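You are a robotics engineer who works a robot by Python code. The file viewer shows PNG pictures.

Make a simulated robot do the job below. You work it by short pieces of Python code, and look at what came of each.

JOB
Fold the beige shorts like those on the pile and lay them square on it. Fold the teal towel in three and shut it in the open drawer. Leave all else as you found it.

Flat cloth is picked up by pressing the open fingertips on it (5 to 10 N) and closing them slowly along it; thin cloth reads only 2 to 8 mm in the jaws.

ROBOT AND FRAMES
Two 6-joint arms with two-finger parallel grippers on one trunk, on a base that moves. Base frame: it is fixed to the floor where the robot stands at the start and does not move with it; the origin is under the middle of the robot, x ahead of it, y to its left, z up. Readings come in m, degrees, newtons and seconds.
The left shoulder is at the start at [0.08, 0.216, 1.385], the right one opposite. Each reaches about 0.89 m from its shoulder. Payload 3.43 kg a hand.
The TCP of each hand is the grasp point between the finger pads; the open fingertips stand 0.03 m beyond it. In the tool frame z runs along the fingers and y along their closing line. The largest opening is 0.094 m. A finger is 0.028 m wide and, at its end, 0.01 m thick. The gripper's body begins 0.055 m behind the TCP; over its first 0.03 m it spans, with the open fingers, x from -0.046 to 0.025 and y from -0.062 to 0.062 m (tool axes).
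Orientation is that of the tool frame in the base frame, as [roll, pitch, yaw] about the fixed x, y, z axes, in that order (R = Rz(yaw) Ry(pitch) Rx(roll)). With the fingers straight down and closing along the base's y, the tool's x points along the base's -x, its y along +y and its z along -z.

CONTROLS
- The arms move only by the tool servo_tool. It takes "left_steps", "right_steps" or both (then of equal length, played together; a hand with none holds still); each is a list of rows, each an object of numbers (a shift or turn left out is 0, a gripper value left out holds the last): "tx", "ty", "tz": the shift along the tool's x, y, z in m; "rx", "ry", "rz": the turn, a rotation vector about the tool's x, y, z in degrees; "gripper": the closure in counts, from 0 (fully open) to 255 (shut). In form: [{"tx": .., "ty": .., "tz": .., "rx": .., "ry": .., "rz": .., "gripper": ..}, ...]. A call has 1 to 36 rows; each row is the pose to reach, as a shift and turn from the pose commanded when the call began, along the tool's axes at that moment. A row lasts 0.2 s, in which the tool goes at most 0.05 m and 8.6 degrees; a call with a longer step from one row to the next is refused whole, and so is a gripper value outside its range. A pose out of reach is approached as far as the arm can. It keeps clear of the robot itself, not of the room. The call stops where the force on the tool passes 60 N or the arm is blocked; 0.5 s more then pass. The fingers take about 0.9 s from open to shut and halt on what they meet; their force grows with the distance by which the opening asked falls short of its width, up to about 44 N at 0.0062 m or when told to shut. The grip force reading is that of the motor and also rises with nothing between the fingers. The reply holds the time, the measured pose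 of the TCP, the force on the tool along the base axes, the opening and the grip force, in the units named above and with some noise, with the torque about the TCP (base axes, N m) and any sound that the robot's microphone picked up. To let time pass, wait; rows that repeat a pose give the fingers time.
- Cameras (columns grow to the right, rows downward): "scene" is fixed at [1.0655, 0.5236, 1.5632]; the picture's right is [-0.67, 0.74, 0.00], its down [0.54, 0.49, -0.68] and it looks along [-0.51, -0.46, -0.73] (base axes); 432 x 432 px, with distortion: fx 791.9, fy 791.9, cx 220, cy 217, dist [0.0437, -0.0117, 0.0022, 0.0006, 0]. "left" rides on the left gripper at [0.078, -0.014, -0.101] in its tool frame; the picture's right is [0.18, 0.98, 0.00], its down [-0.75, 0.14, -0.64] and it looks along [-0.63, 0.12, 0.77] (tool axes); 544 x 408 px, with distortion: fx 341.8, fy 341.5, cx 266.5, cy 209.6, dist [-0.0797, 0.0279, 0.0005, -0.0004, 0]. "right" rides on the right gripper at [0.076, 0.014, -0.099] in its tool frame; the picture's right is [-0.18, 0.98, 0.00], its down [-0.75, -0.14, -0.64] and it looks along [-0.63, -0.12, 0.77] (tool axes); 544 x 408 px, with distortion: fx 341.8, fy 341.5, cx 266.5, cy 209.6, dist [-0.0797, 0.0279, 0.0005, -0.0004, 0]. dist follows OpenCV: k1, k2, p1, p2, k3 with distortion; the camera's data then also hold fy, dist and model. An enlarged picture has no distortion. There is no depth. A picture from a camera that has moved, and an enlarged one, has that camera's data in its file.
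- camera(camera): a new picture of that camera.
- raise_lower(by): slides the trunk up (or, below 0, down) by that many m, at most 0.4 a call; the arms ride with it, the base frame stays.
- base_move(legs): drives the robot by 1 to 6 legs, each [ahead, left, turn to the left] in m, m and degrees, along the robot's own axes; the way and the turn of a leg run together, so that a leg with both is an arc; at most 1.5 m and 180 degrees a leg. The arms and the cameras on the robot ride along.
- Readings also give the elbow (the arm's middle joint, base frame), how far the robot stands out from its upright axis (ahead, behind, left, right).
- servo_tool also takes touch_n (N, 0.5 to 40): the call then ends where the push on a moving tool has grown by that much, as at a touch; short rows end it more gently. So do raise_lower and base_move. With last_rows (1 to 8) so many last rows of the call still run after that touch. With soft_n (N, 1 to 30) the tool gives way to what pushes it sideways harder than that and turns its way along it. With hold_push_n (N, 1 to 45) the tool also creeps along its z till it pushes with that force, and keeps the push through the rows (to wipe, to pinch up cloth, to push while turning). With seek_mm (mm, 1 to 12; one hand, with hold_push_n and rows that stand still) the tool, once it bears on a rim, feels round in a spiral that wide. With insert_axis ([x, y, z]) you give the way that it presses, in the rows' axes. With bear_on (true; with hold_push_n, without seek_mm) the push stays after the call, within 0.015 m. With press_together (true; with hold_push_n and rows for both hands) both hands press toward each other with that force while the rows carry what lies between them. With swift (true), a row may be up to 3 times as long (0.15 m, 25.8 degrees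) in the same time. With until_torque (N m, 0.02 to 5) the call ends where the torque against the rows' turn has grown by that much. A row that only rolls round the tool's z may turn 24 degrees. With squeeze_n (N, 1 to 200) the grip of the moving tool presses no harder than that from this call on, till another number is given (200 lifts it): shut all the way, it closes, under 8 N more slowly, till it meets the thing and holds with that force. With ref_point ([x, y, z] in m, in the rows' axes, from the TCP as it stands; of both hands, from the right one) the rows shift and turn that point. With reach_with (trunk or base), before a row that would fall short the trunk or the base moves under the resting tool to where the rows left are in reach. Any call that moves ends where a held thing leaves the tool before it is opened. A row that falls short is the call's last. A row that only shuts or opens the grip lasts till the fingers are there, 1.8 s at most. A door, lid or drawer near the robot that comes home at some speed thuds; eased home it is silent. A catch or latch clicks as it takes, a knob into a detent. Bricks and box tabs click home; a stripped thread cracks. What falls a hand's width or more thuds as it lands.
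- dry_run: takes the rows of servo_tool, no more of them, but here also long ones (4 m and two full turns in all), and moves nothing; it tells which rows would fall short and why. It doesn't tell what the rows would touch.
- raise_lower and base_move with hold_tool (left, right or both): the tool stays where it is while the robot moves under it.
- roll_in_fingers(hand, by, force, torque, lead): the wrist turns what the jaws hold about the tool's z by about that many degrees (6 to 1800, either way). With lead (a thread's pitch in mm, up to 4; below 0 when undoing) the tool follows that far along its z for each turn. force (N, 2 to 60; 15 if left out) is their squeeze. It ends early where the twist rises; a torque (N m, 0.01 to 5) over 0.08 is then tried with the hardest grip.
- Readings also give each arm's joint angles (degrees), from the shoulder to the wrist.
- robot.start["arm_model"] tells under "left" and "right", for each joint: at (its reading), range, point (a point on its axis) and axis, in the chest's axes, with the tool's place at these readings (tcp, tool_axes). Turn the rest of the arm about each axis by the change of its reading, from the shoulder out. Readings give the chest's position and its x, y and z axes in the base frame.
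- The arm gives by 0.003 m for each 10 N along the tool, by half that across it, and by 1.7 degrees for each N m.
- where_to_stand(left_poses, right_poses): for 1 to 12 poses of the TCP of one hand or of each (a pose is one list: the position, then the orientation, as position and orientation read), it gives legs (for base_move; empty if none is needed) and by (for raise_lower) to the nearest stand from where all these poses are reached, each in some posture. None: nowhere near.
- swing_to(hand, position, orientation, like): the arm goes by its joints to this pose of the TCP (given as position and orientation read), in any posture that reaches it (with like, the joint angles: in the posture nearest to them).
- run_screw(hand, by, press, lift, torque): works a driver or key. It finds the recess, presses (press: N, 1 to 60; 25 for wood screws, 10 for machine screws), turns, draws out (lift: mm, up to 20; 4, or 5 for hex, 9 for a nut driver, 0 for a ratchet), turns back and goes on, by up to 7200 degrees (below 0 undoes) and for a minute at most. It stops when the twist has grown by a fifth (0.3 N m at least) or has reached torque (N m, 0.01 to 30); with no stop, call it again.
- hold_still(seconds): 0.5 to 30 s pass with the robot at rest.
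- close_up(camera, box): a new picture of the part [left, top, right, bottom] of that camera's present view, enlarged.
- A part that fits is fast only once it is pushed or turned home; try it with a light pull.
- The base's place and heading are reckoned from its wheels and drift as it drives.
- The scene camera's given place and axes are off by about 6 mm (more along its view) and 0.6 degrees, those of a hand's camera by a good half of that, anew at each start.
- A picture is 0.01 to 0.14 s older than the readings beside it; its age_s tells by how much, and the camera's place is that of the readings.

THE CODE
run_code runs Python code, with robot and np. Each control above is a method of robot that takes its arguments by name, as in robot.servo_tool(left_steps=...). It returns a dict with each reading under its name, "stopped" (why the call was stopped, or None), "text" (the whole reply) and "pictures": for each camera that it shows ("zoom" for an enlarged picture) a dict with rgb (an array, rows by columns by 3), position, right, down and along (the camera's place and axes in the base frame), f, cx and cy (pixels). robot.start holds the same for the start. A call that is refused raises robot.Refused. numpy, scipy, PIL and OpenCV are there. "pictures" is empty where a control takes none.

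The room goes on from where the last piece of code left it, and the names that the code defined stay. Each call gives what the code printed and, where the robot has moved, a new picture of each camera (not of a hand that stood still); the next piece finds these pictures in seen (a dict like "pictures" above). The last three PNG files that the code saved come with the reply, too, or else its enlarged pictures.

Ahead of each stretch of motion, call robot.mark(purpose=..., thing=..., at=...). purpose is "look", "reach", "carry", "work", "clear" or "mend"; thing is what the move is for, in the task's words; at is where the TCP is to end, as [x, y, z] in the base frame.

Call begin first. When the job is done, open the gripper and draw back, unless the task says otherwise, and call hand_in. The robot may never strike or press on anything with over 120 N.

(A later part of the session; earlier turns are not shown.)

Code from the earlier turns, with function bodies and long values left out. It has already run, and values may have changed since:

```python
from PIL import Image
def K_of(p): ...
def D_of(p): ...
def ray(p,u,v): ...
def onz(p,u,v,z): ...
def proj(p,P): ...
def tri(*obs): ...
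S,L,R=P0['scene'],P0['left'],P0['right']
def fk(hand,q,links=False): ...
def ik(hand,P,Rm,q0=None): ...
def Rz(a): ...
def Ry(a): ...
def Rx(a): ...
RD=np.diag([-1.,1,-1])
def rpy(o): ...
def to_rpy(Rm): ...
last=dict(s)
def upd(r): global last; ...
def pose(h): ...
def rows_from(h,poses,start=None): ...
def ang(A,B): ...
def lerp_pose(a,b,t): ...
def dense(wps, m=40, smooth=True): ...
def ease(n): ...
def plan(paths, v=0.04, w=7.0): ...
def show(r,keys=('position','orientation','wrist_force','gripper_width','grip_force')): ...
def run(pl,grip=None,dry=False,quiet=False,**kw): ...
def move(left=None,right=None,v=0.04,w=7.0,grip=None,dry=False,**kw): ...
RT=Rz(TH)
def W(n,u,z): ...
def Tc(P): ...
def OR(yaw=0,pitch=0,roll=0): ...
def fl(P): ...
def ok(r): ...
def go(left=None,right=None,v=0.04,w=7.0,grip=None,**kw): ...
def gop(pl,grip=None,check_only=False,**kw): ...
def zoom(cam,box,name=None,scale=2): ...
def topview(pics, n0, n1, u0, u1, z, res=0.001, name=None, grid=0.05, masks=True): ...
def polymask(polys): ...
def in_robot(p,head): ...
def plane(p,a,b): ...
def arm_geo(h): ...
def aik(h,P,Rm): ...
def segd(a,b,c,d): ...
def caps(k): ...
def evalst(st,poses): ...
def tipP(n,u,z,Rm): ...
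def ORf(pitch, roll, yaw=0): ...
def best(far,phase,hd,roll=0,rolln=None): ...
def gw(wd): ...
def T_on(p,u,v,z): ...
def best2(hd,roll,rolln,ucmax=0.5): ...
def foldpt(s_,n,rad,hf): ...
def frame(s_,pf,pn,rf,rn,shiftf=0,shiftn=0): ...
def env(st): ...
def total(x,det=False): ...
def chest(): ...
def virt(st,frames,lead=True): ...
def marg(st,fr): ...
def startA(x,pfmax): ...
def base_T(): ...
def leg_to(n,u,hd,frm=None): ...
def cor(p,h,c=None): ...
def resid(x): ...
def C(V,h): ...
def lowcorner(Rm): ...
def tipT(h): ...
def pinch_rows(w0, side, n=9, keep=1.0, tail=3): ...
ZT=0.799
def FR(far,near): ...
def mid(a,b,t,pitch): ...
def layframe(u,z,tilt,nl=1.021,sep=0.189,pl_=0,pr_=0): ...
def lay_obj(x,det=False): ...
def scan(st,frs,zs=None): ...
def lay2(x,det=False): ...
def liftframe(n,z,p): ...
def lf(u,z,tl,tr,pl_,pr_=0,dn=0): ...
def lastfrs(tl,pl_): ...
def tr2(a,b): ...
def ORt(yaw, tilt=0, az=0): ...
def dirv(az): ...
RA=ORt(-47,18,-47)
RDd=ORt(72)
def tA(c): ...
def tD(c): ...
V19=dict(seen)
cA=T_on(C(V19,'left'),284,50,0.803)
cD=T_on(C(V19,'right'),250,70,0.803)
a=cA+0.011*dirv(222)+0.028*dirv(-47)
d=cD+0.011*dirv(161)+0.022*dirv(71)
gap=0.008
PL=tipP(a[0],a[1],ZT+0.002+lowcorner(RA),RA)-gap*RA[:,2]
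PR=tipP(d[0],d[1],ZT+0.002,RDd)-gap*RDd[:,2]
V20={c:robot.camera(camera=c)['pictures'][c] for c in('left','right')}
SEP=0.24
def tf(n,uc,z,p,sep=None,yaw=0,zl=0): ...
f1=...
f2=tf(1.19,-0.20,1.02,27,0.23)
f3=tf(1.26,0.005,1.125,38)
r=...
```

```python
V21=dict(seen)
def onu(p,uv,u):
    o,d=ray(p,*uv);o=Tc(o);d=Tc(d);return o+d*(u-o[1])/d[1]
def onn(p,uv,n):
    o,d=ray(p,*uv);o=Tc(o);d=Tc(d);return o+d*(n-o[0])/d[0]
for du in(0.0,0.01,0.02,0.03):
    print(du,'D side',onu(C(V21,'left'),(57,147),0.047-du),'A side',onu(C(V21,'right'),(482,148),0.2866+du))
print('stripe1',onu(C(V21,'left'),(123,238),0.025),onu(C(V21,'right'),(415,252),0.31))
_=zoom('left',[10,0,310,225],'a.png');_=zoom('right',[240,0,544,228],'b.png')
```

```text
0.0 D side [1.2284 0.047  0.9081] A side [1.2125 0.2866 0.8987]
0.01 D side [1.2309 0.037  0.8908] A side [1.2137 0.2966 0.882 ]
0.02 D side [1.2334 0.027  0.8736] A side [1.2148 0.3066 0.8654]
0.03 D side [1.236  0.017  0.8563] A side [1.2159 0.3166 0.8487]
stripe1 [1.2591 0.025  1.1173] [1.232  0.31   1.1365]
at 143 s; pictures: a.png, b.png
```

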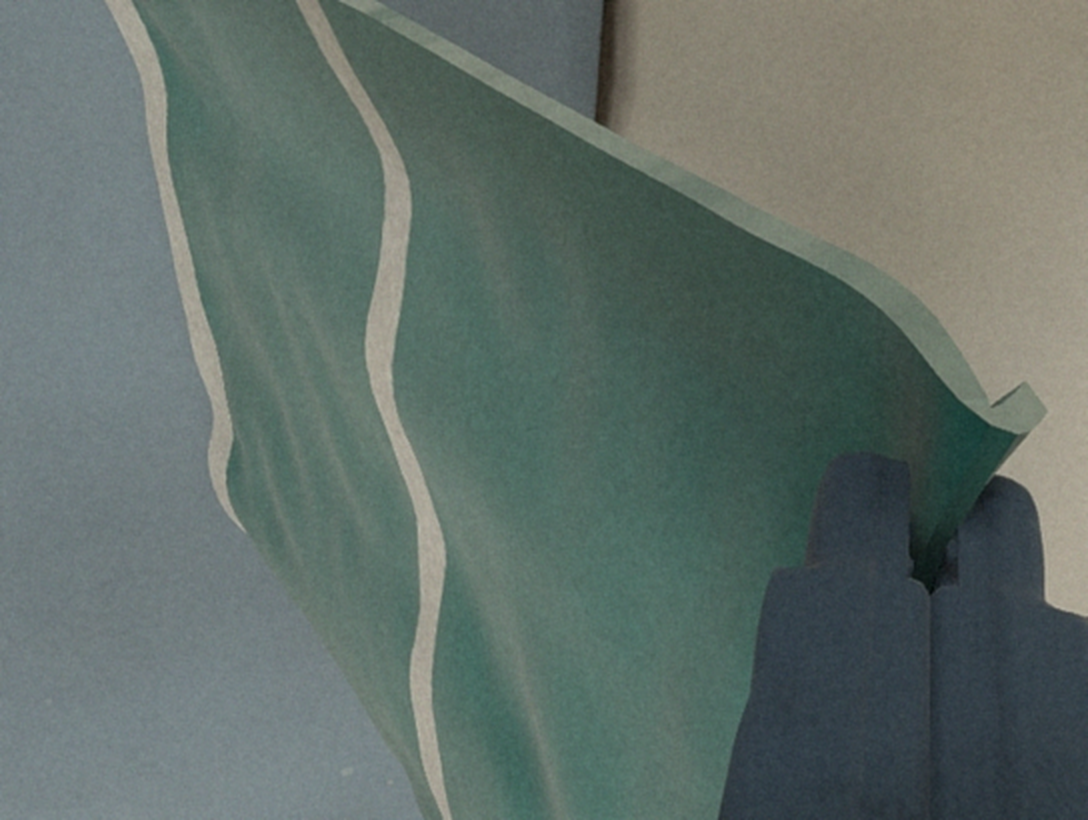

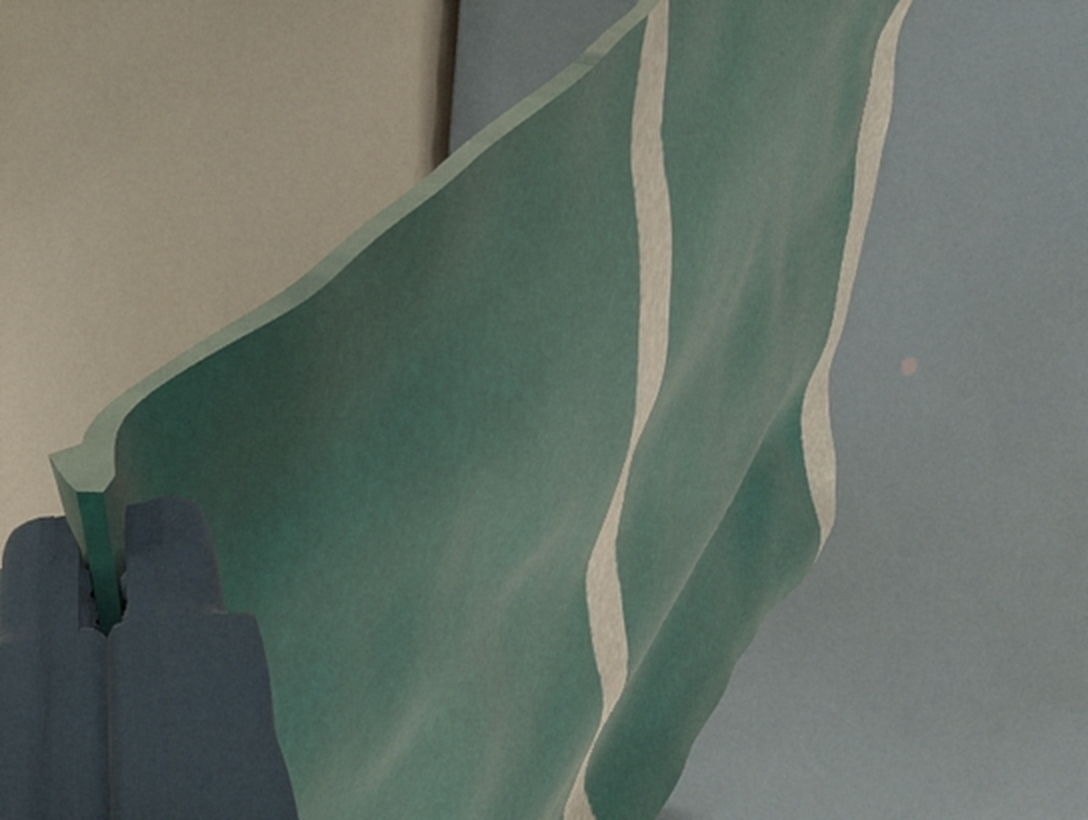

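```python
SEP=0.243;UT=0.125
path=[(1.335,1.31,38),(1.315,1.25,35),(1.21,1.228,32),(1.11,1.19,30),(0.99,1.10,24),(0.895,1.0,12)]
frs=[tf(n,UT+(0.02 if i==0 else 0),z,p) for i,(n,z,p) in enumerate(path)]
r=go(left=[f['left'] for f in frs],right=[f['right'] for f in frs],v=0.03,w=6)
print(tipT('left'),tipT('right'))
```

```text
t 147.8 stopped: None
  left position=[0.5163, 0.7661, 1.0288] orientation=[167.3, 0.2, 130.4] wrist_force=[3.9, -2.7, -0.1] gripper_width=0.0039 grip_force=44.1
  right position=[0.6725, 0.5794, 1.0301] orientation=[-167.6, 0.1, -49.6] wrist_force=[-0.1, 0.8, 0.8] gripper_width=0.0042 grip_force=43.7
  | left joints allow a turn about the tool's z of: [100.0, -240.0]
  | right joints allow a turn about the tool's z of: [240.0, -100.0]
  | robot x, y, heading: [0.3344, 0.4499, 40.5]
  | chest position: [0.3336, 0.4486, 1.4991]
[0.8967 0.2471 0.9995 0.9995] [0.8941 0.0039 1.0008 1.0008]
at 148 s; pictures: scene, right, left
```

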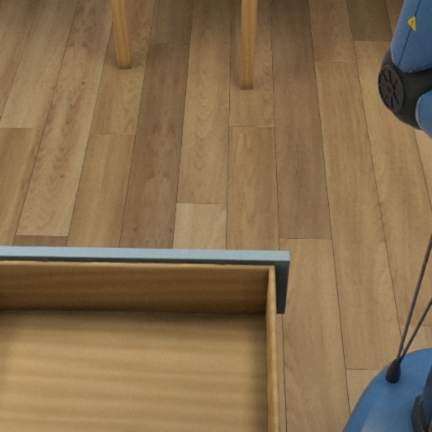

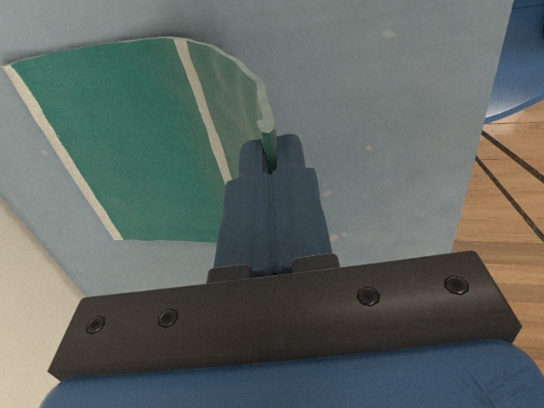

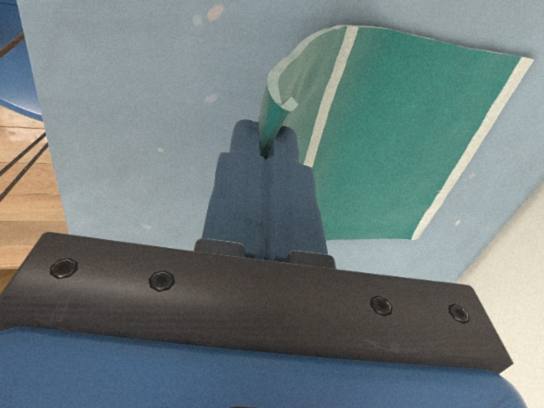

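```python
V22=dict(seen);cl,cr=C(V22,'left'),C(V22,'right')
print('far L',tr2((cl,534,58.5),(cr,122.5*0+114,239.5)),T_on(cl,534,58.5,0.803))
print('far R',tr2((cl,417.5,239.5),(cr,2.5,67)),T_on(cr,2.5,67,0.803))
print('stripe L',onu(cl,(352.5,26.5),0.272),T_on(cl,352.5,26.5,0.805),'stripe R',T_on(cr,180,38.5,0.805))
ims=[]
for p in(cl,cr):
    topview([(p,None)],0.85,1.33,-0.08,0.33,0.803,res=0.0007,name='a.png');ims.append(np.array(Image.open('a.png')))
Image.fromarray(np.hstack(ims)).save('top.png')
# length of the hanging edge, assuming it keeps its u
for p,pts,u in((cl,[(534,58.5),(440,39),(385,27),(352.5,26.5),(325,30),(303,41),(285,60),(272,76),(274,95),(287,108)],0.274),(cr,[(2.5,67),(80,48),(140,40),(180,38.5),(210,44),(240,62),(260,83),(268,110),(267,132)],-0.02)):
    Q=np.array([onu(p,q,u) for q in pts]);print(Q.round(3)[:,[0,2]].tolist(),np.linalg.norm(np.diff(Q,axis=0),axis=1).cumsum().round(3))
```

```text
far L (array([1.263, 0.274, 0.801]), array([0.0008, 0.0008])) [1.2593 0.2743 0.803 ]
far R (array([ 1.254, -0.021,  0.809]), array([0.0011, 0.0011])) [ 1.2623 -0.0199  0.803 ]
stripe L [1.0155 0.272  0.8147] [1.0205 0.2704 0.805 ] stripe R [ 1.0236 -0.0152  0.805 ]
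[[1.262, 0.801], [1.123, 0.802], [1.059, 0.797], [1.009, 0.827], [0.97, 0.861], [0.938, 0.906], [0.914, 0.952], [0.901, 0.978], [0.897, 1.0], [0.899, 1.011]] [0.139 0.203 0.26  0.313 0.368 0.42  0.449 0.471 0.483]
[[1.262, 0.803], [1.16, 0.783], [1.068, 0.803], [1.011, 0.829], [0.968, 0.867], [0.927, 0.925], [0.905, 0.965], [0.894, 0.998], [0.89, 1.017]] [0.104 0.198 0.261 0.318 0.389 0.434 0.469 0.489]
at 148 s; pictures: a.png, top.png
```

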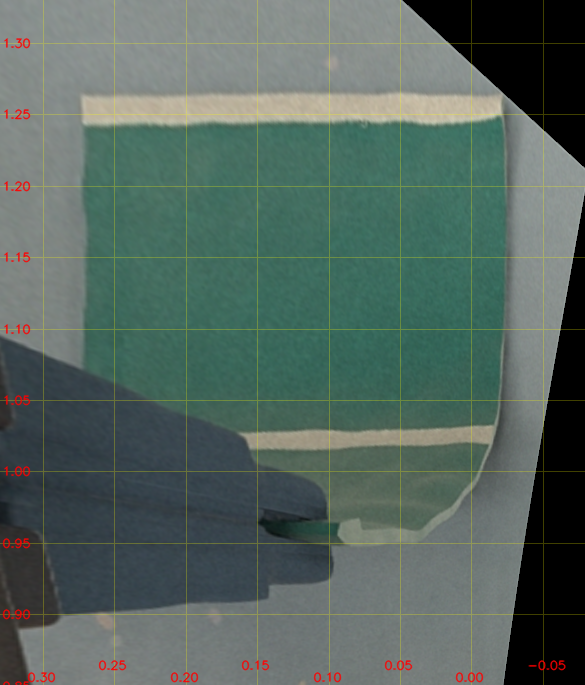

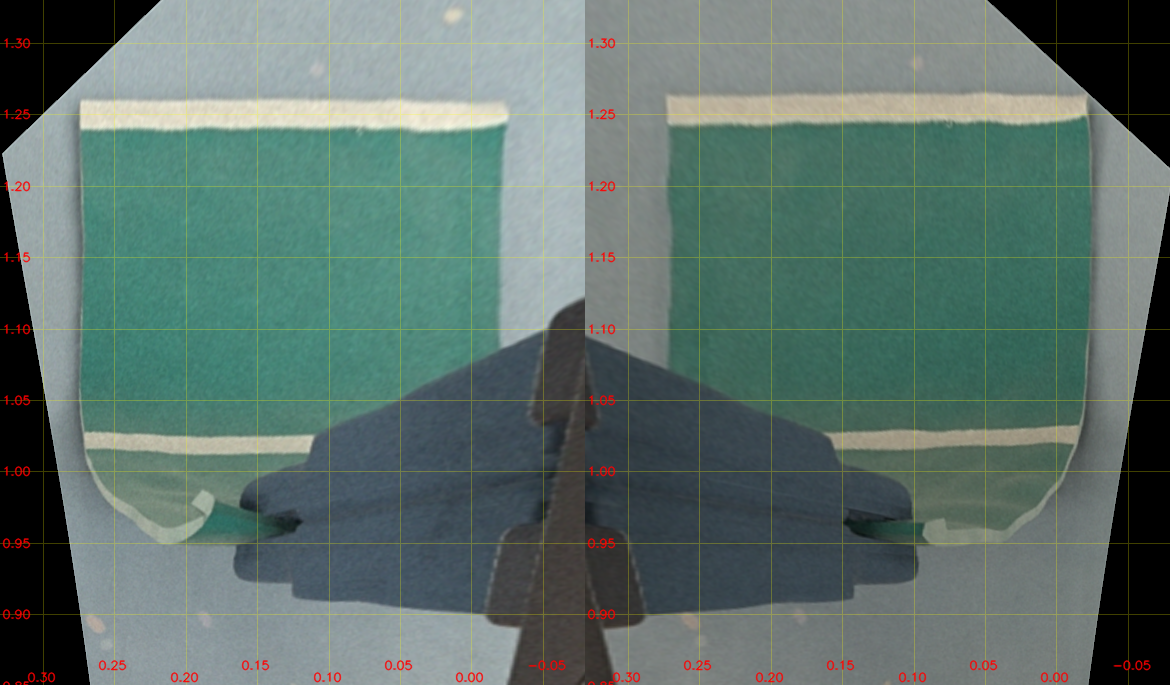

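```python
UT=0.126
robot.mark(purpose='work',thing='teal towel, fold the near third',at=fl(tf(1.047,UT,0.825,-22)['left'][0]))
r=upd(robot.raise_lower(by=-0.06))
path=[(0.915,0.925,8),(0.965,0.912,-2),(1.015,0.875,-14),(1.047,0.826,-24)]
frs=[tf(n,UT,z,p) for n,z,p in path]
r=go(left=[f['left'] for f in frs],right=[f['right'] for f in frs],v=0.02,w=5)
print(tipT('left'),tipT('right'))
```

```text
t 152.3 stopped: None
  left position=[0.6433, 0.8769, 0.8521] orientation=[-156.2, 0.0, 130.9] wrist_force=[3.2, -3.1, 2.3] gripper_width=0.0039 grip_force=44.1
  right position=[0.8018, 0.6911, 0.8526] orientation=[155.9, 0.2, -49.6] wrist_force=[-1.4, 1.4, 1.2] gripper_width=0.0042 grip_force=43.9
  | left joints allow a turn about the tool's z of: [90.0, -250.0]
  | right joints allow a turn about the tool's z of: [250.0, -90.0]
  | robot x, y, heading: [0.3344, 0.4499, 40.5]
  | chest position: [0.3332, 0.448, 1.4396]
[1.0466 0.2489 0.8247 0.8247] [1.0463 0.0049 0.8252 0.8252]
at 152 s; pictures: scene, right, left
```

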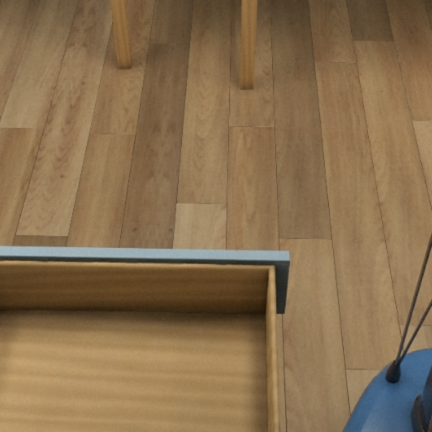

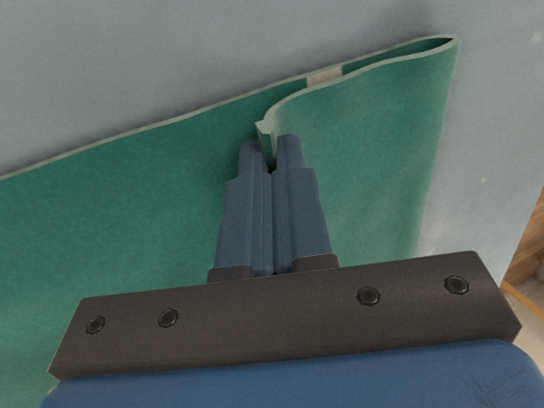

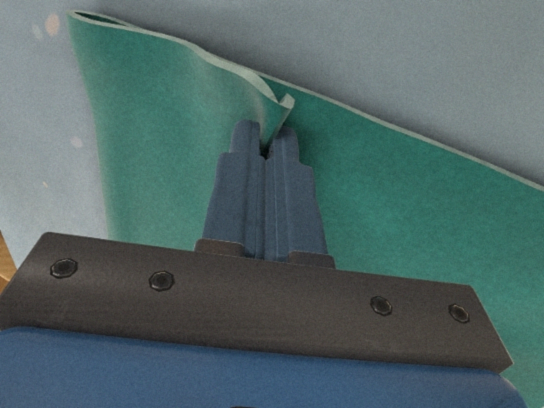

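```python
V23=dict(seen);cl,cr=C(V23,'left'),C(V23,'right')
fL=T_on(cl,68,13,0.806);fR=T_on(cr,460,39,0.806);print('fold',fL,fR,'stripe',T_on(cr,325,70,0.803))
if abs((fL[0]+fR[0])/2-0.925)<0.01:
    f0={h:pose(h) for h in('left','right')}
    fs=[tf(1.075,UT,0.838,-24),tf(1.11,UT,0.885,-14),tf(1.15,UT,0.96,0)]
    p2=plan({h:dense([f0[h]]+[f[h] for f in fs]) for h in f0},v=0.02,w=5)
    pl={h:[f0[h]]*3+p2[h] for h in f0};n=len(pl['left'])
    g=[gw(0.026)]*7+[gw(0.052)]*(n-7)
    robot.mark(purpose='clear',thing='teal towel',at=fl(fs[-1]['left'][0]))
    r=gop(pl,grip={'left':g,'right':g})
```

```text
fold [0.917  0.2739 0.806 ] [ 0.9153 -0.0131  0.806 ] stripe [ 1.003  -0.0195  0.803 ]
t 156.5 stopped: None
  left position=[0.7156, 0.9354, 0.9887] orientation=[-179.3, -0.1, 130.6] wrist_force=[2.2, -1.3, 2.0] gripper_width=0.0519 grip_force=0.1
  right position=[0.873, 0.7498, 0.9893] orientation=[179.8, -0.1, -49.2] wrist_force=[0.8, -0.1, -1.7] gripper_width=0.0522 grip_force=0.1
  | left joints allow a turn about the tool's z of: [90.0, -250.0]
  | right joints allow a turn about the tool's z of: [250.0, -90.0]
  | robot x, y, heading: [0.3344, 0.4499, 40.5]
  | chest position: [0.3338, 0.4485, 1.4396]
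at 157 s; pictures: scene, right, left
```

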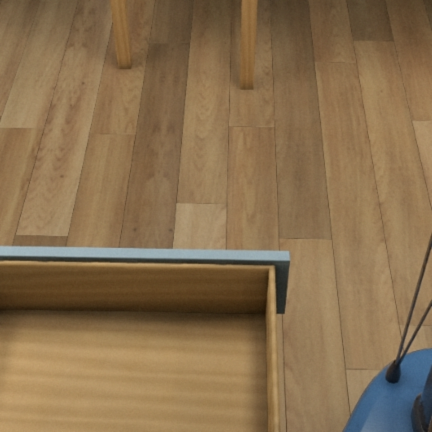

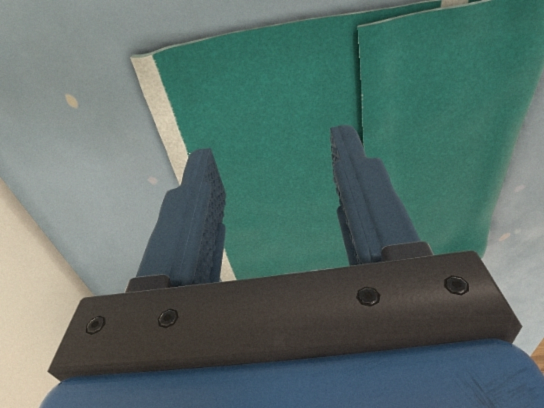

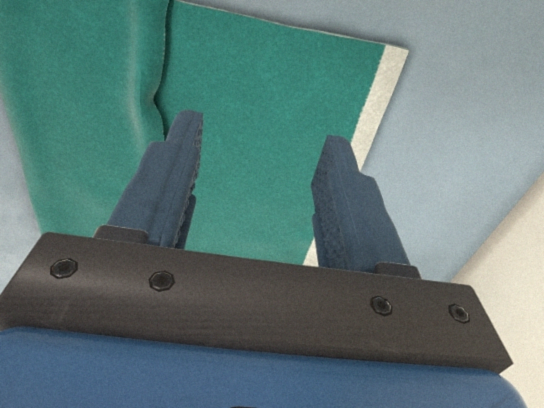

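```python
V24=dict(seen);cl,cr=C(V24,'left'),C(V24,'right')
ims=[]
for p in(cl,cr):
    topview([(p,None)],0.87,1.31,-0.08,0.33,0.805,res=0.0007,name='b.png');ims.append(np.array(Image.open('b.png')))
Image.fromarray(np.hstack(ims)).save('top.png')
_=zoom('left',[60,0,260,150],'a.png')
fL=T_on(cl,409,50,0.803);fR=T_on(cr,130,57,0.803);print(fL,fR,'flap',T_on(cr,358,27,0.806),T_on(cl,168,10,0.806),T_on(cl,155,100,0.806))
```

```text
[1.2616 0.2731 0.803 ] [ 1.2623 -0.0218  0.803 ] flap [ 1.0787 -0.0114  0.806 ] [1.0722 0.2657 0.806 ] [1.0621 0.1922 0.806 ]
at 157 s; pictures: b.png, top.png, a.png
```

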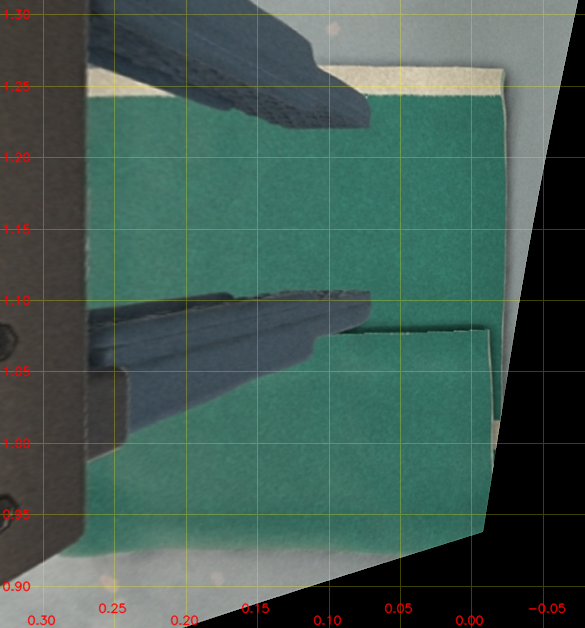

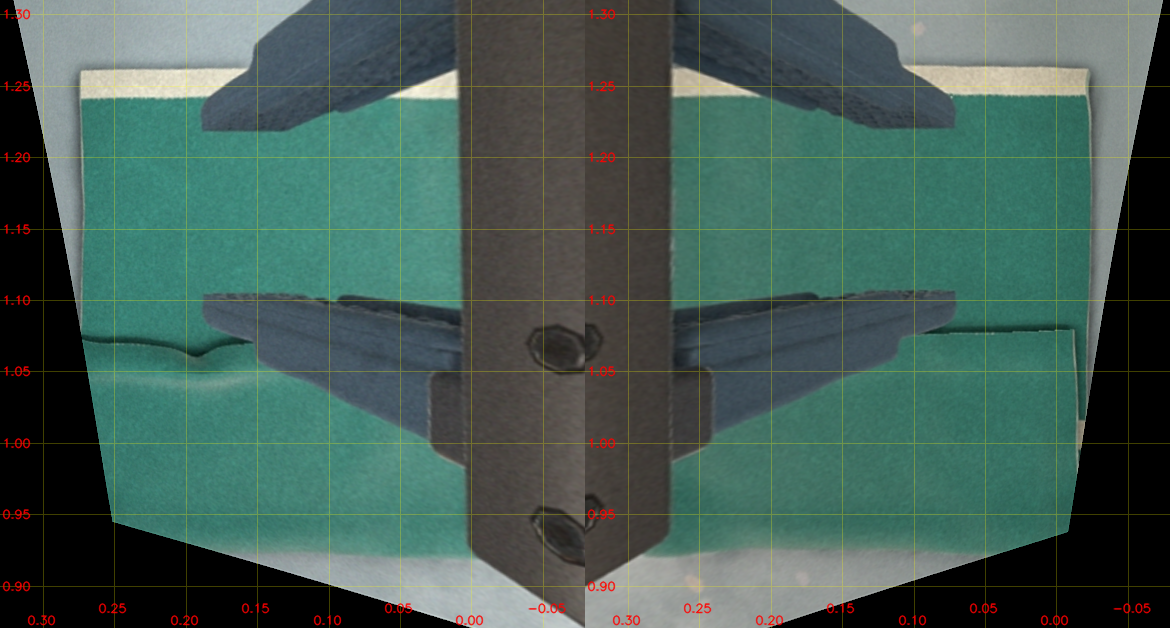

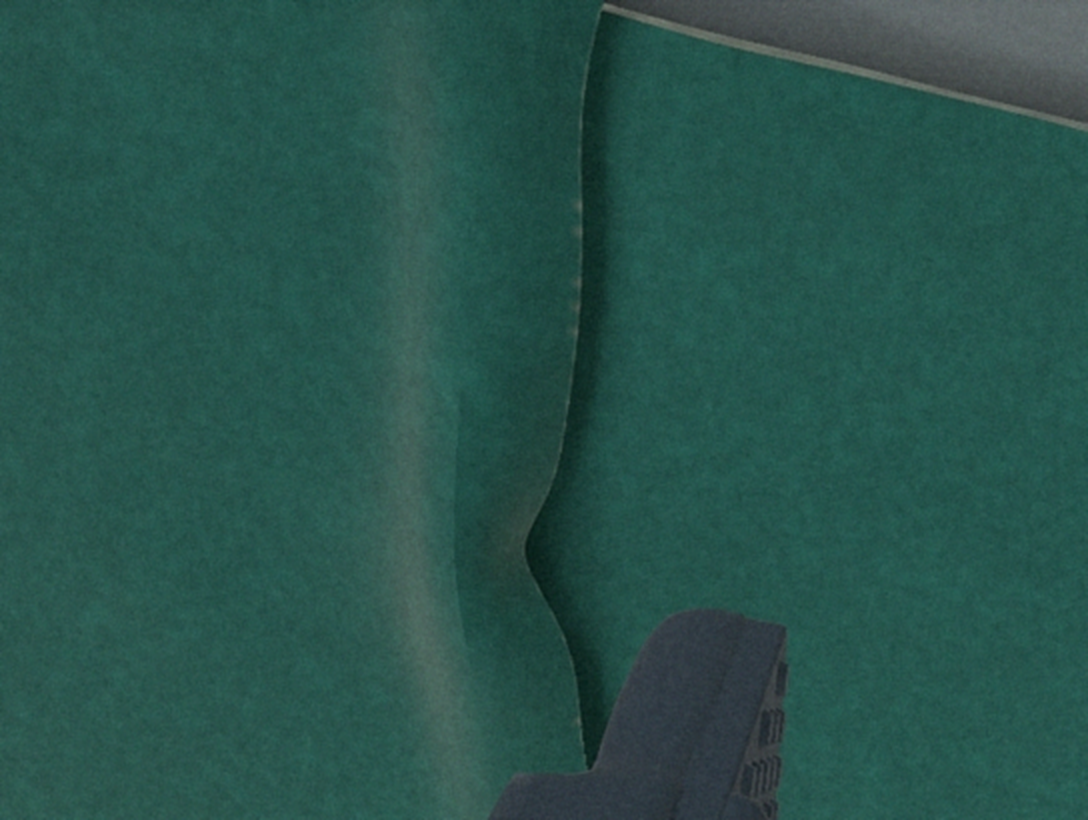

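```python
SEP=0.247;UT=0.1255
f=tf(1.251,UT,1.015,0)
robot.mark(purpose='reach',thing='teal towel, far corners',at=fl(tf(1.251,UT,0.803,0)['left'][0]))
r=go(left=f['left'],right=f['right'],v=0.035,quiet=True)
r=upd(robot.raise_lower(by=-0.19));print(tipT('left'),tipT('right'))
f=tf(1.251,UT,ZT+0.009,0)
r=go(left=f['left'],right=f['right'],v=0.02,quiet=True)
r=upd(robot.servo_tool(left_steps=[{}]*6,right_steps=[{}]*6,hold_push_n=7));show(r);print(tipT('left'),tipT('right'))
V25={c:robot.camera(camera=c)['pictures'][c] for c in('left','right')}
Image.fromarray(np.hstack([V25['left']['rgb'],V25['right']['rgb']])).save('mid.png')
if max(tipT('left')[2],tipT('right')[2])<0.8045:
    r=upd(robot.servo_tool(left_steps=[{}]+pinch_rows(0.052,-1),right_steps=[{}]+pinch_rows(0.052,1),hold_push_n=7));show(r);print(tipT('left'),tipT('right'))
```

```text
[1.2501 0.2482 0.8263 0.8263] [1.2506 0.0016 0.8253 0.8253]
t 163.5 stopped: None
  left position=[0.7899, 1.0012, 0.8332] orientation=[-179.9, -0.1, 130.5] wrist_force=[-1.7, 2.1, 6.7] gripper_width=0.0519 grip_force=0.0
  right position=[0.9494, 0.8142, 0.8333] orientation=[179.9, -0.2, -49.2] wrist_force=[1.9, -0.7, 6.7] gripper_width=0.0522 grip_force=0.0
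  | left joints allow a turn about the tool's z of: [90.0, -250.0]
  | right joints allow a turn about the tool's z of: [250.0, -90.0]
  | robot x, y, heading: [0.3344, 0.4499, 40.5]
  | chest position: [0.3328, 0.4477, 1.2497]
[1.2508 0.2484 0.8032 0.8032] [1.2507 0.0024 0.8033 0.8033]
t 166.8 stopped: None
  left position=[0.7728, 0.9866, 0.8334] orientation=[179.8, 0.1, 130.5] wrist_force=[3.0, -0.3, 6.8] gripper_width=0.0045 grip_force=43.7
  right position=[0.9329, 0.7997, 0.8332] orientation=[-179.8, 0.1, -49.2] wrist_force=[2.9, 1.8, 7.3] gripper_width=0.0045 grip_force=43.8
  | left joints allow a turn about the tool's z of: [90.0, -250.0]
  | right joints allow a turn about the tool's z of: [250.0, -90.0]
  | robot x, y, heading: [0.3344, 0.4499, 40.4]
  | chest position: [0.3328, 0.4476, 1.2496]
[1.2285 0.2483 0.8034 0.8034] [1.2289 0.0023 0.8032 0.8032]
at 167 s; pictures: scene, right, left, mid.png
```

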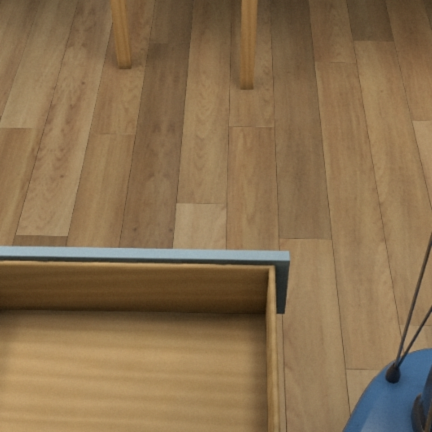

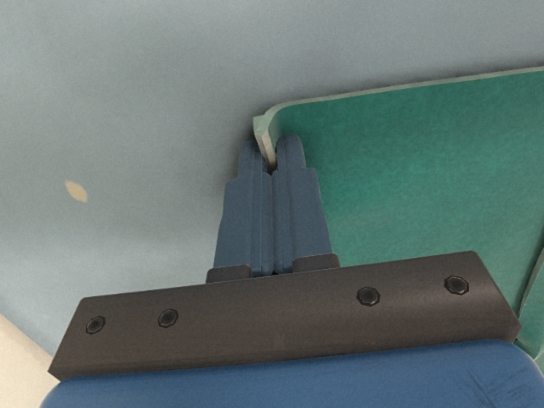

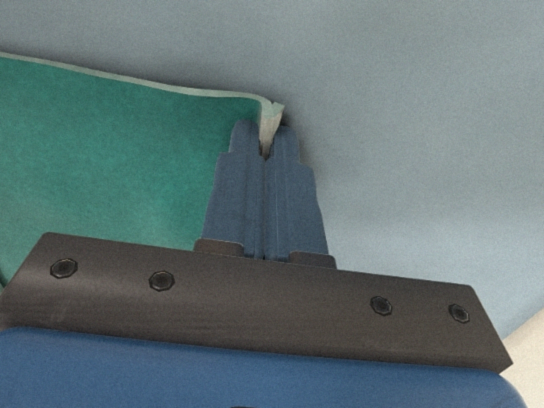

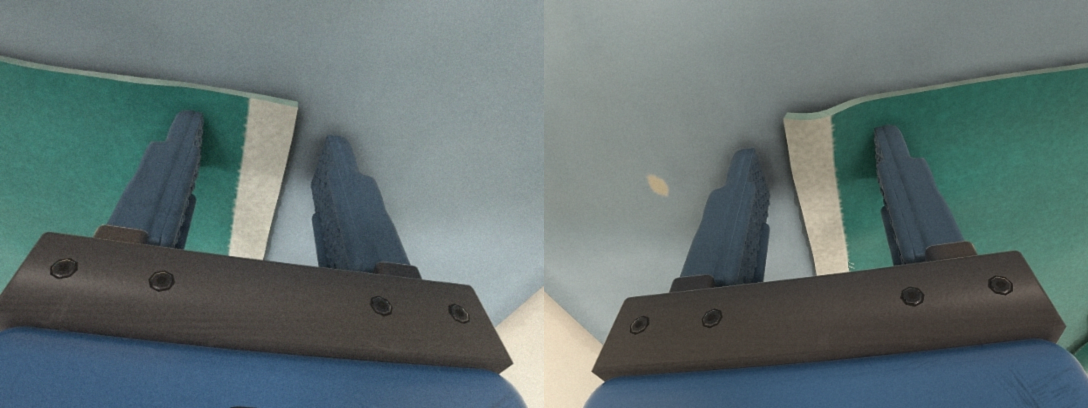

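```python
SEP=0.245
path=[(1.212,0.86,4),(1.15,0.912,16),(1.08,0.925,25),(1.01,0.895,30),(0.968,0.855,33),(0.953,0.834,35)]
frs=[tf(n,UT,z,p) for n,z,p in path]
robot.mark(purpose='work',thing='teal towel, fold the far third',at=fl(frs[-1]['left'][0]))
r=go(left=[f['left'] for f in frs],right=[f['right'] for f in frs],v=0.024,w=5)
print(tipT('left'),tipT('right'))
```

```text
NOT RUN 18 left hand would fall short: row 8, 9 (row 8: joint 5 at its end (1 is at the shoulder); short by 0.025 m and 2.0 degrees; another posture of the arm reaches the last pose; with reach_with the robot looks for a place from which the rows are in reach)
right hand would fall short: row 7, 8, 9, 10 (row 7: joint 5 at its end (1 is at the shoulder); short by 0.01 m and 1.0 degrees; another posture of the arm reaches the last pose; with reach_with the robot looks for a place from which the rows are in reach)
[1.2285 0.2483 0.8034 0.8034] [1.2289 0.0023 0.8032 0.8032]
at 167 s; pictures: scene
```

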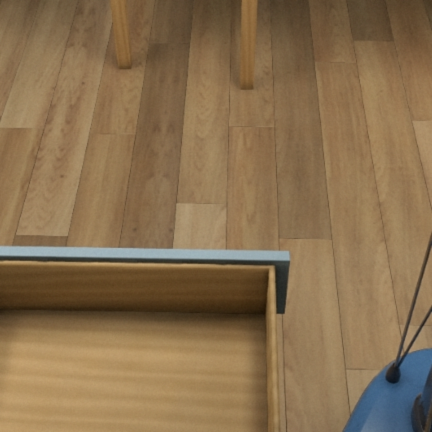

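```python
path=[(1.212,0.858,10),(1.15,0.905,26),(1.08,0.917,34),(1.01,0.89,36),(0.968,0.855,36),(0.953,0.834,36)]
frs=[tf(n,UT,z,p) for n,z,p in path]
r=go(left=[f['left'] for f in frs],right=[f['right'] for f in frs],v=0.024,w=5)
print(tipT('left'),tipT('right'))
```

```text
t 170.8 stopped: None
  left position=[0.5507, 0.7951, 0.855] orientation=[144.2, -0.2, 130.8] wrist_force=[1.3, 0.8, 0.1] gripper_width=0.0042 grip_force=44.0
  right position=[0.7085, 0.6099, 0.8551] orientation=[-144.5, -0.2, -49.6] wrist_force=[1.2, 0.1, 1.6] gripper_width=0.0042 grip_force=43.7
  | left joints allow a turn about the tool's z of: [100.0, -240.0]
  | right joints allow a turn about the tool's z of: [240.0, -100.0]
  | robot x, y, heading: [0.3344, 0.4499, 40.5]
  | chest position: [0.3337, 0.4485, 1.2496]
[0.9527 0.2471 0.8307 0.8306] [0.9523 0.0035 0.8307 0.8306]
at 171 s; pictures: scene, right, left
```

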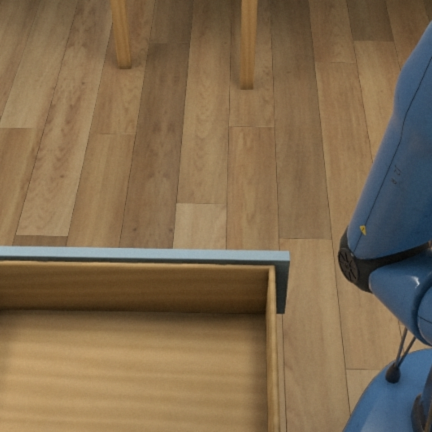

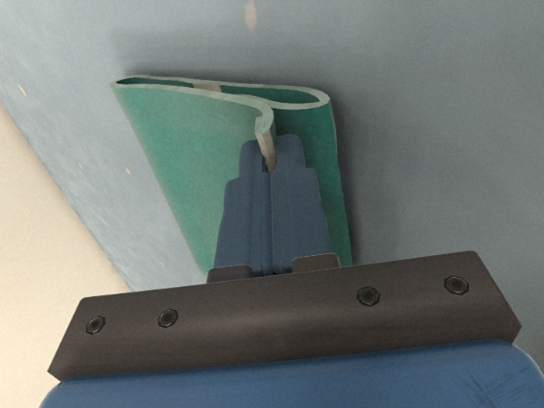

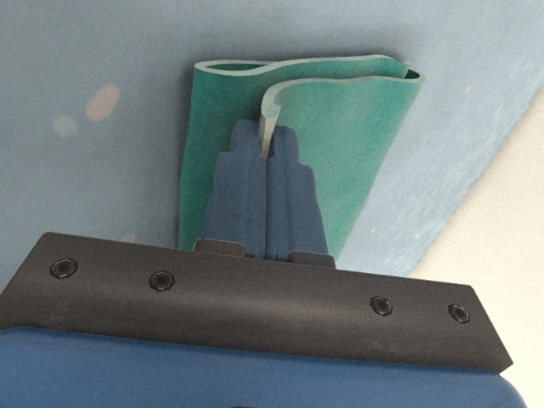

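```python
V26=dict(seen);cl,cr=C(V26,'left'),C(V26,'right')
print('near fold',onu(cl,(194,66),0.275),onu(cr,(330,99),-0.02),'far fold',onu(cl,(424,79),0.273),onu(cr,(111,82),-0.022))
f0={h:pose(h) for h in('left','right')}
fs=[tf(0.922,UT,0.842,36),tf(0.905,UT,0.875,37,sep=0.23)]
p2=plan({h:dense([f0[h]]+[f[h] for f in fs]) for h in f0},v=0.016,w=5)
pl={h:[f0[h]]*3+p2[h] for h in f0}
robot.mark(purpose='clear',thing='teal towel',at=fl(fs[-1]['left'][0]))
r=gop(pl,grip={'left':gw(0.024),'right':gw(0.024)})
if r is not None and not r['stopped']:
    show(upd(robot.raise_lower(by=0.13)))
```

```text
near fold [0.9328 0.275  0.8   ] [ 0.9321 -0.02    0.8121] far fold [1.078  0.273  0.8221] [ 1.0914 -0.022   0.8167]
NOT RUN 10 left hand would fall short: row 8, 9, 10 (row 8: joint 3 at its end (1 is at the shoulder); short by 0.004 m and 0.0 degrees; the last pose is in reach with the trunk moved by 0.05 m; with reach_with the robot looks for a place from which the rows are in reach)
right hand would fall short: row 8, 9, 10 (row 8: joint 3 at its end (1 is at the shoulder); short by 0.005 m and 0.0 degrees; the last pose is in reach with the trunk moved by 0.05 m; with reach_with the robot looks for a place from which the rows are in reach)
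at 171 s; pictures: scene
```

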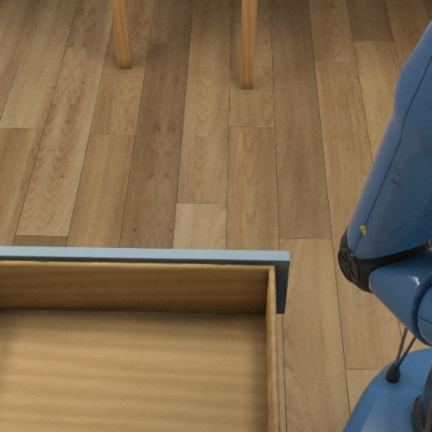

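```python
f0=tf(0.961,UT,0.832,36);fs=[tf(0.936,UT,0.838,35),tf(0.92,UT,0.848,34)]
p2=plan({h:dense([f0[h]]+[f[h] for f in fs]) for h in f0},v=0.014,w=5)
pl={h:[lerp_pose(pose(h),f0[h],.5)]+[f0[h]]*4+p2[h] for h in f0};n=len(pl['left'])
g=[255.]*2+[gw(0.024)]*(n-2)
r=gop(pl,grip={'left':g,'right':g})
if r is not None and not r['stopped']:
    show(upd(robot.raise_lower(by=0.13)))
```

```text
t 173.9 stopped: None
  left position=[0.5253, 0.7751, 0.873] orientation=[145.7, -0.1, 130.4] wrist_force=[0.8, -0.7, -0.3] gripper_width=0.0243 grip_force=0.1
  right position=[0.6842, 0.5884, 0.8736] orientation=[-145.6, 0.2, -49.7] wrist_force=[3.2, -1.2, 2.2] gripper_width=0.0243 grip_force=0.1
  | left joints allow a turn about the tool's z of: [100.0, -230.0]
  | right joints allow a turn about the tool's z of: [230.0, -100.0]
  | robot x, y, heading: [0.3344, 0.4499, 40.5]
  | chest position: [0.3336, 0.4483, 1.2496]
t 176.0 stopped: None
  left position=[0.5252, 0.7749, 1.0029] orientation=[145.7, -0.1, 130.4] wrist_force=[-0.9, -1.3, -0.4] gripper_width=0.0243 grip_force=0.1
  right position=[0.6845, 0.5886, 1.003] orientation=[-145.7, 0.2, -49.7] wrist_force=[-0.2, -3.3, 0.0] gripper_width=0.0243 grip_force=0.1
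  | robot x, y, heading: [0.3344, 0.4499, 40.5]
  | chest position: [0.3336, 0.4484, 1.3798]
at 176 s; pictures: scene, right, left
```

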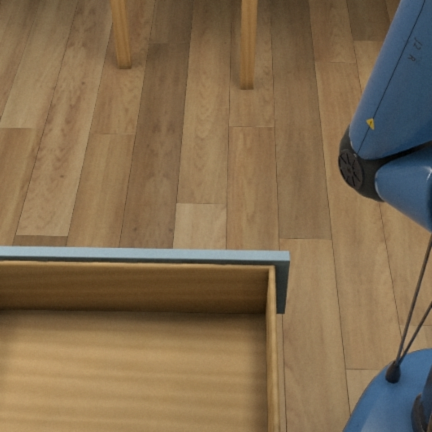

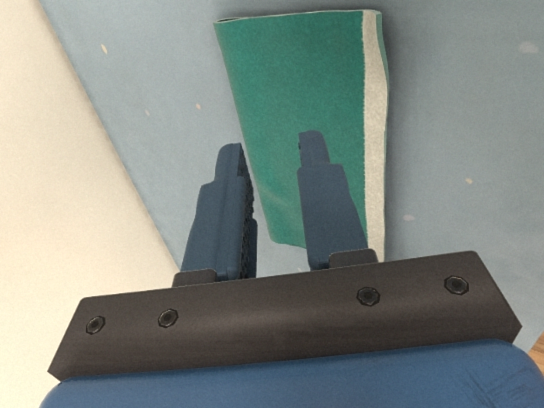

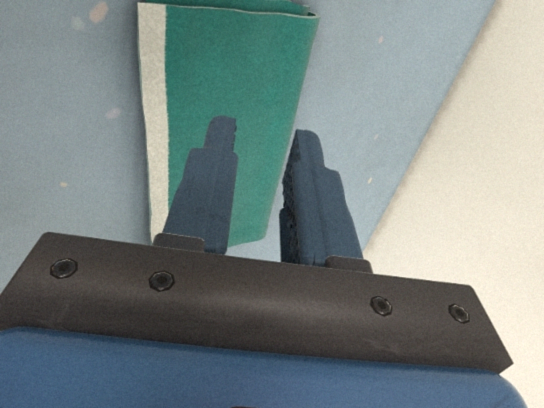

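```python
V27=dict(seen);cl,cr=C(V27,'left'),C(V27,'right')
ims=[]
for p in(cl,cr):
    topview([(p,None)],0.87,1.15,-0.08,0.33,0.812,res=0.0007,name='b.png');ims.append(np.array(Image.open('b.png')))
Image.fromarray(np.hstack(ims)).save('top.png')
print('edge L',T_on(cl,138,3,0.815),T_on(cl,146,140,0.815),'R',T_on(cr,376,11,0.815),T_on(cr,388,100,0.815),'far',T_on(cl,320,17,0.812),T_on(cr,214,24,0.812))
for nm,uv,z in[('panel outer L',(289,252),.754),('panel inner',(289,260),.754),('box front inner top',(268,267),.749),('box side outer',(275,265),.749),('box side in far',(270,431),.749),('floor corner',(265,313),.655),('floor corner',(265,313),.64)]:
    print(nm,z,T_on(S,*uv,z))
print('floor front line',[T_on(S,100,311,z) for z in(.64,.65,.66)])
```

```text
edge L [0.9178 0.2726 0.815 ] [0.9204 0.164  0.815 ] R [ 0.9319 -0.0219  0.815 ] [0.9217 0.046  0.815 ] far [1.0921 0.2714 0.812 ] [ 1.0957 -0.0193  0.812 ]
panel outer L 0.754 [ 0.4538 -0.2198  0.754 ]
panel inner 0.754 [ 0.4678 -0.2202  0.754 ]
box front inner top 0.749 [ 0.4765 -0.2481  0.749 ]
box side outer 0.749 [ 0.4728 -0.2387  0.749 ]
box side in far 0.749 [ 0.7141 -0.2495  0.749 ]
floor corner 0.655 [ 0.4828 -0.2483  0.655 ]
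floor corner 0.64 [ 0.4717 -0.2475  0.64  ]
floor front line [array([ 0.4744, -0.4843,  0.64  ]), array([ 0.4817, -0.4823,  0.65  ]), array([ 0.4891, -0.4802,  0.66  ])]
at 176 s; pictures: b.png, top.png
```

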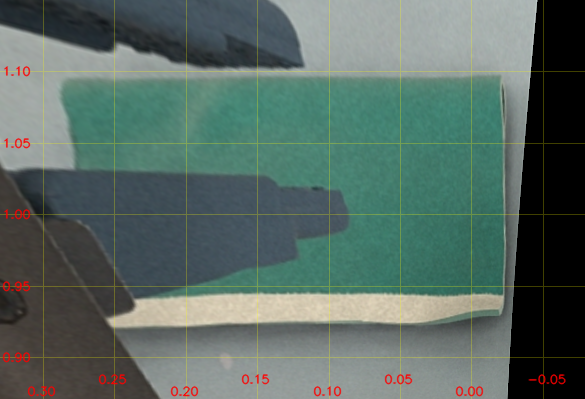

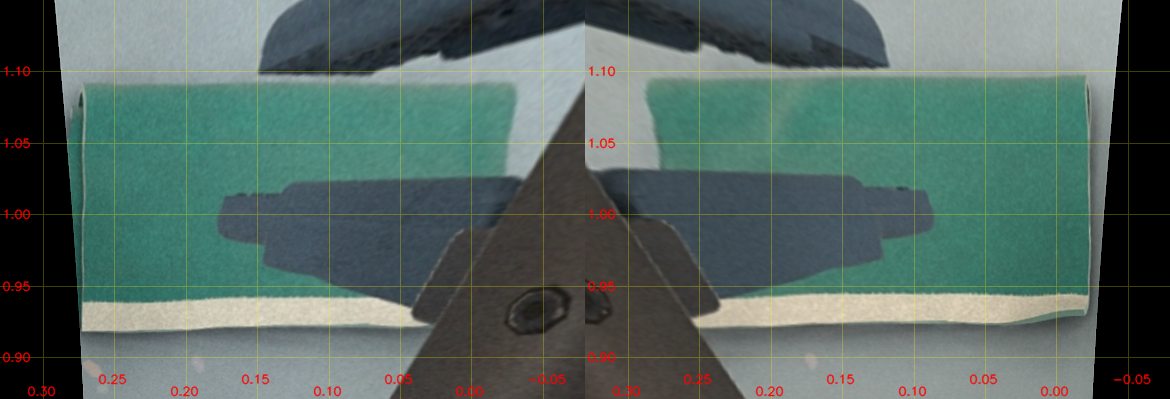

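```python
SEP=0.18;UT=0.127
fa=tf(0.932,UT,0.88,12);fb=tf(0.938,UT,0.815,6)
robot.mark(purpose='reach',thing='teal towel, folded edge',at=fl(tf(0.939,UT,0.806,6)['left'][0]))
r=go(left=[fa['left'],fb['left']],right=[fa['right'],fb['right']],v=0.03,w=6,grip={'left':gw(0.062),'right':gw(0.062)},quiet=True)
if r is not None and not r['stopped']:
    r=upd(robot.servo_tool(left_steps=[{}]*7,right_steps=[{}]*7,hold_push_n=8));show(r);print(tipT('left'),tipT('right'))
    V28={c:robot.camera(camera=c)['pictures'][c] for c in('left','right')}
    Image.fromarray(np.hstack([V28['left']['rgb'],V28['right']['rgb']])).save('mid.png')
    if max(tipT('left')[2],tipT('right')[2])<0.809:
        r=upd(robot.servo_tool(left_steps=[{}]+pinch_rows(0.062,1,n=11,keep=0.9),right_steps=[{}]+pinch_rows(0.062,-1,n=11,keep=0.9),hold_push_n=8));show(r);print(tipT('left'),tipT('right'))
```

```text
t 179.8 stopped: None
  left position=[0.5703, 0.7718, 0.8372] orientation=[173.9, 0.2, 130.4] wrist_force=[-0.3, 0.0, 3.1] gripper_width=0.0621 grip_force=0.4
  right position=[0.687, 0.6358, 0.836] orientation=[-173.9, 0.0, -49.3] wrist_force=[-1.4, -4.1, 4.2] gripper_width=0.0621 grip_force=0.0
  | left joints allow a turn about the tool's z of: [100.0, -240.0]
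  | right joints allow a turn about the tool's z of: [230.0, -100.0]
  | robot x, y, heading: [0.3344, 0.4499, 40.5]
  | chest position: [0.333, 0.4478, 1.3799]
[0.9381 0.2164 0.8074 0.8073] [0.9385 0.0373 0.8062 0.8062]
t 183.4 stopped: None
  left position=[0.5893, 0.7879, 0.8375] orientation=[173.9, 0.5, 130.3] wrist_force=[0.1, -5.0, 8.1] gripper_width=0.0081 grip_force=29.2
  right position=[0.7055, 0.6516, 0.8381] orientation=[-174.1, 0.1, -49.5] wrist_force=[-2.5, -2.5, 7.3] gripper_width=0.0117 grip_force=43.4
  | left joints allow a turn about the tool's z of: [100.0, -240.0]
  | right joints allow a turn about the tool's z of: [240.0, -100.0]
  | robot x, y, heading: [0.3344, 0.4499, 40.4]
  | chest position: [0.3321, 0.4467, 1.3799]
[0.963  0.2161 0.8077 0.8075] [0.9627 0.0373 0.8083 0.8082]
at 183 s; pictures: scene, right, left, mid.png
```

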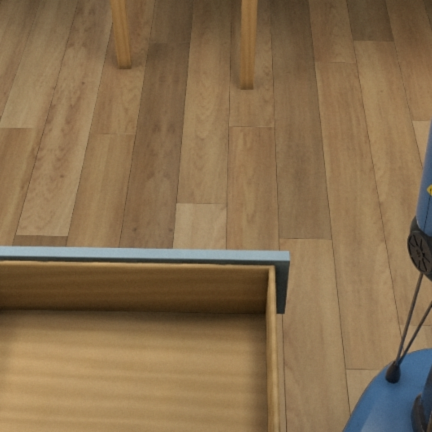

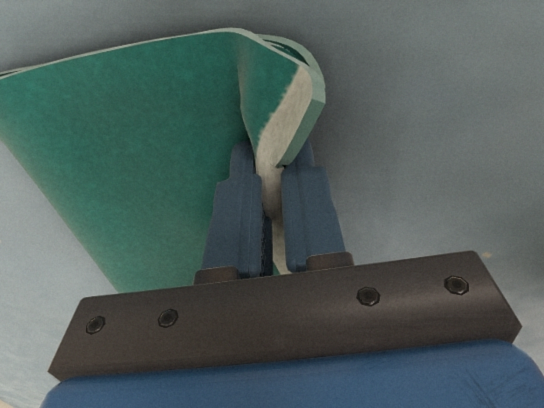

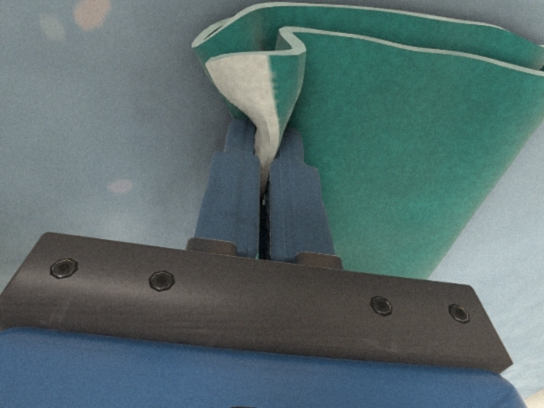

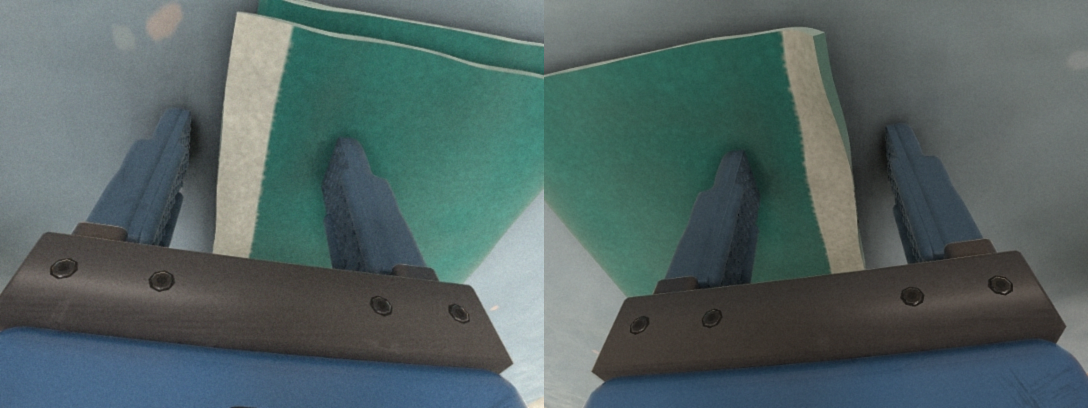

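```python
_=zoom('left',[160,0,380,165],'a.png');_=zoom('right',[170,10,390,175],'b.png')
fs=[tf(0.975,UT,0.86,4),tf(1.01,UT,0.93,10),tf(1.05,UT,0.985,18)]
robot.mark(purpose='carry',thing='teal towel, into the drawer',at=fl(W(0.57,-0.36,0.70)))
r=go(left=[f['left'] for f in fs],right=[f['right'] for f in fs],v=0.022,w=5)
print(tipT('left'),tipT('right'))
```

```text
t 186.2 stopped: None
  left position=[0.6526, 0.8425, 1.0092] orientation=[162.3, -0.3, 130.7] wrist_force=[0.4, -2.8, 0.9] gripper_width=0.0075 grip_force=25.9
  right position=[0.7681, 0.7051, 1.0101] orientation=[-161.8, -0.2, -49.3] wrist_force=[0.1, -2.2, -1.4] gripper_width=0.0081 grip_force=35.9
  | left joints allow a turn about the tool's z of: [90.0, -240.0]
  | right joints allow a turn about the tool's z of: [240.0, -90.0]
  | robot x, y, heading: [0.3344, 0.4499, 40.5]
  | chest position: [0.3338, 0.4485, 1.3798]
[1.0525 0.217  0.9806 0.9805] [1.0514 0.0373 0.9816 0.9816]
at 186 s; pictures: scene, right, left, a.png, b.png
```

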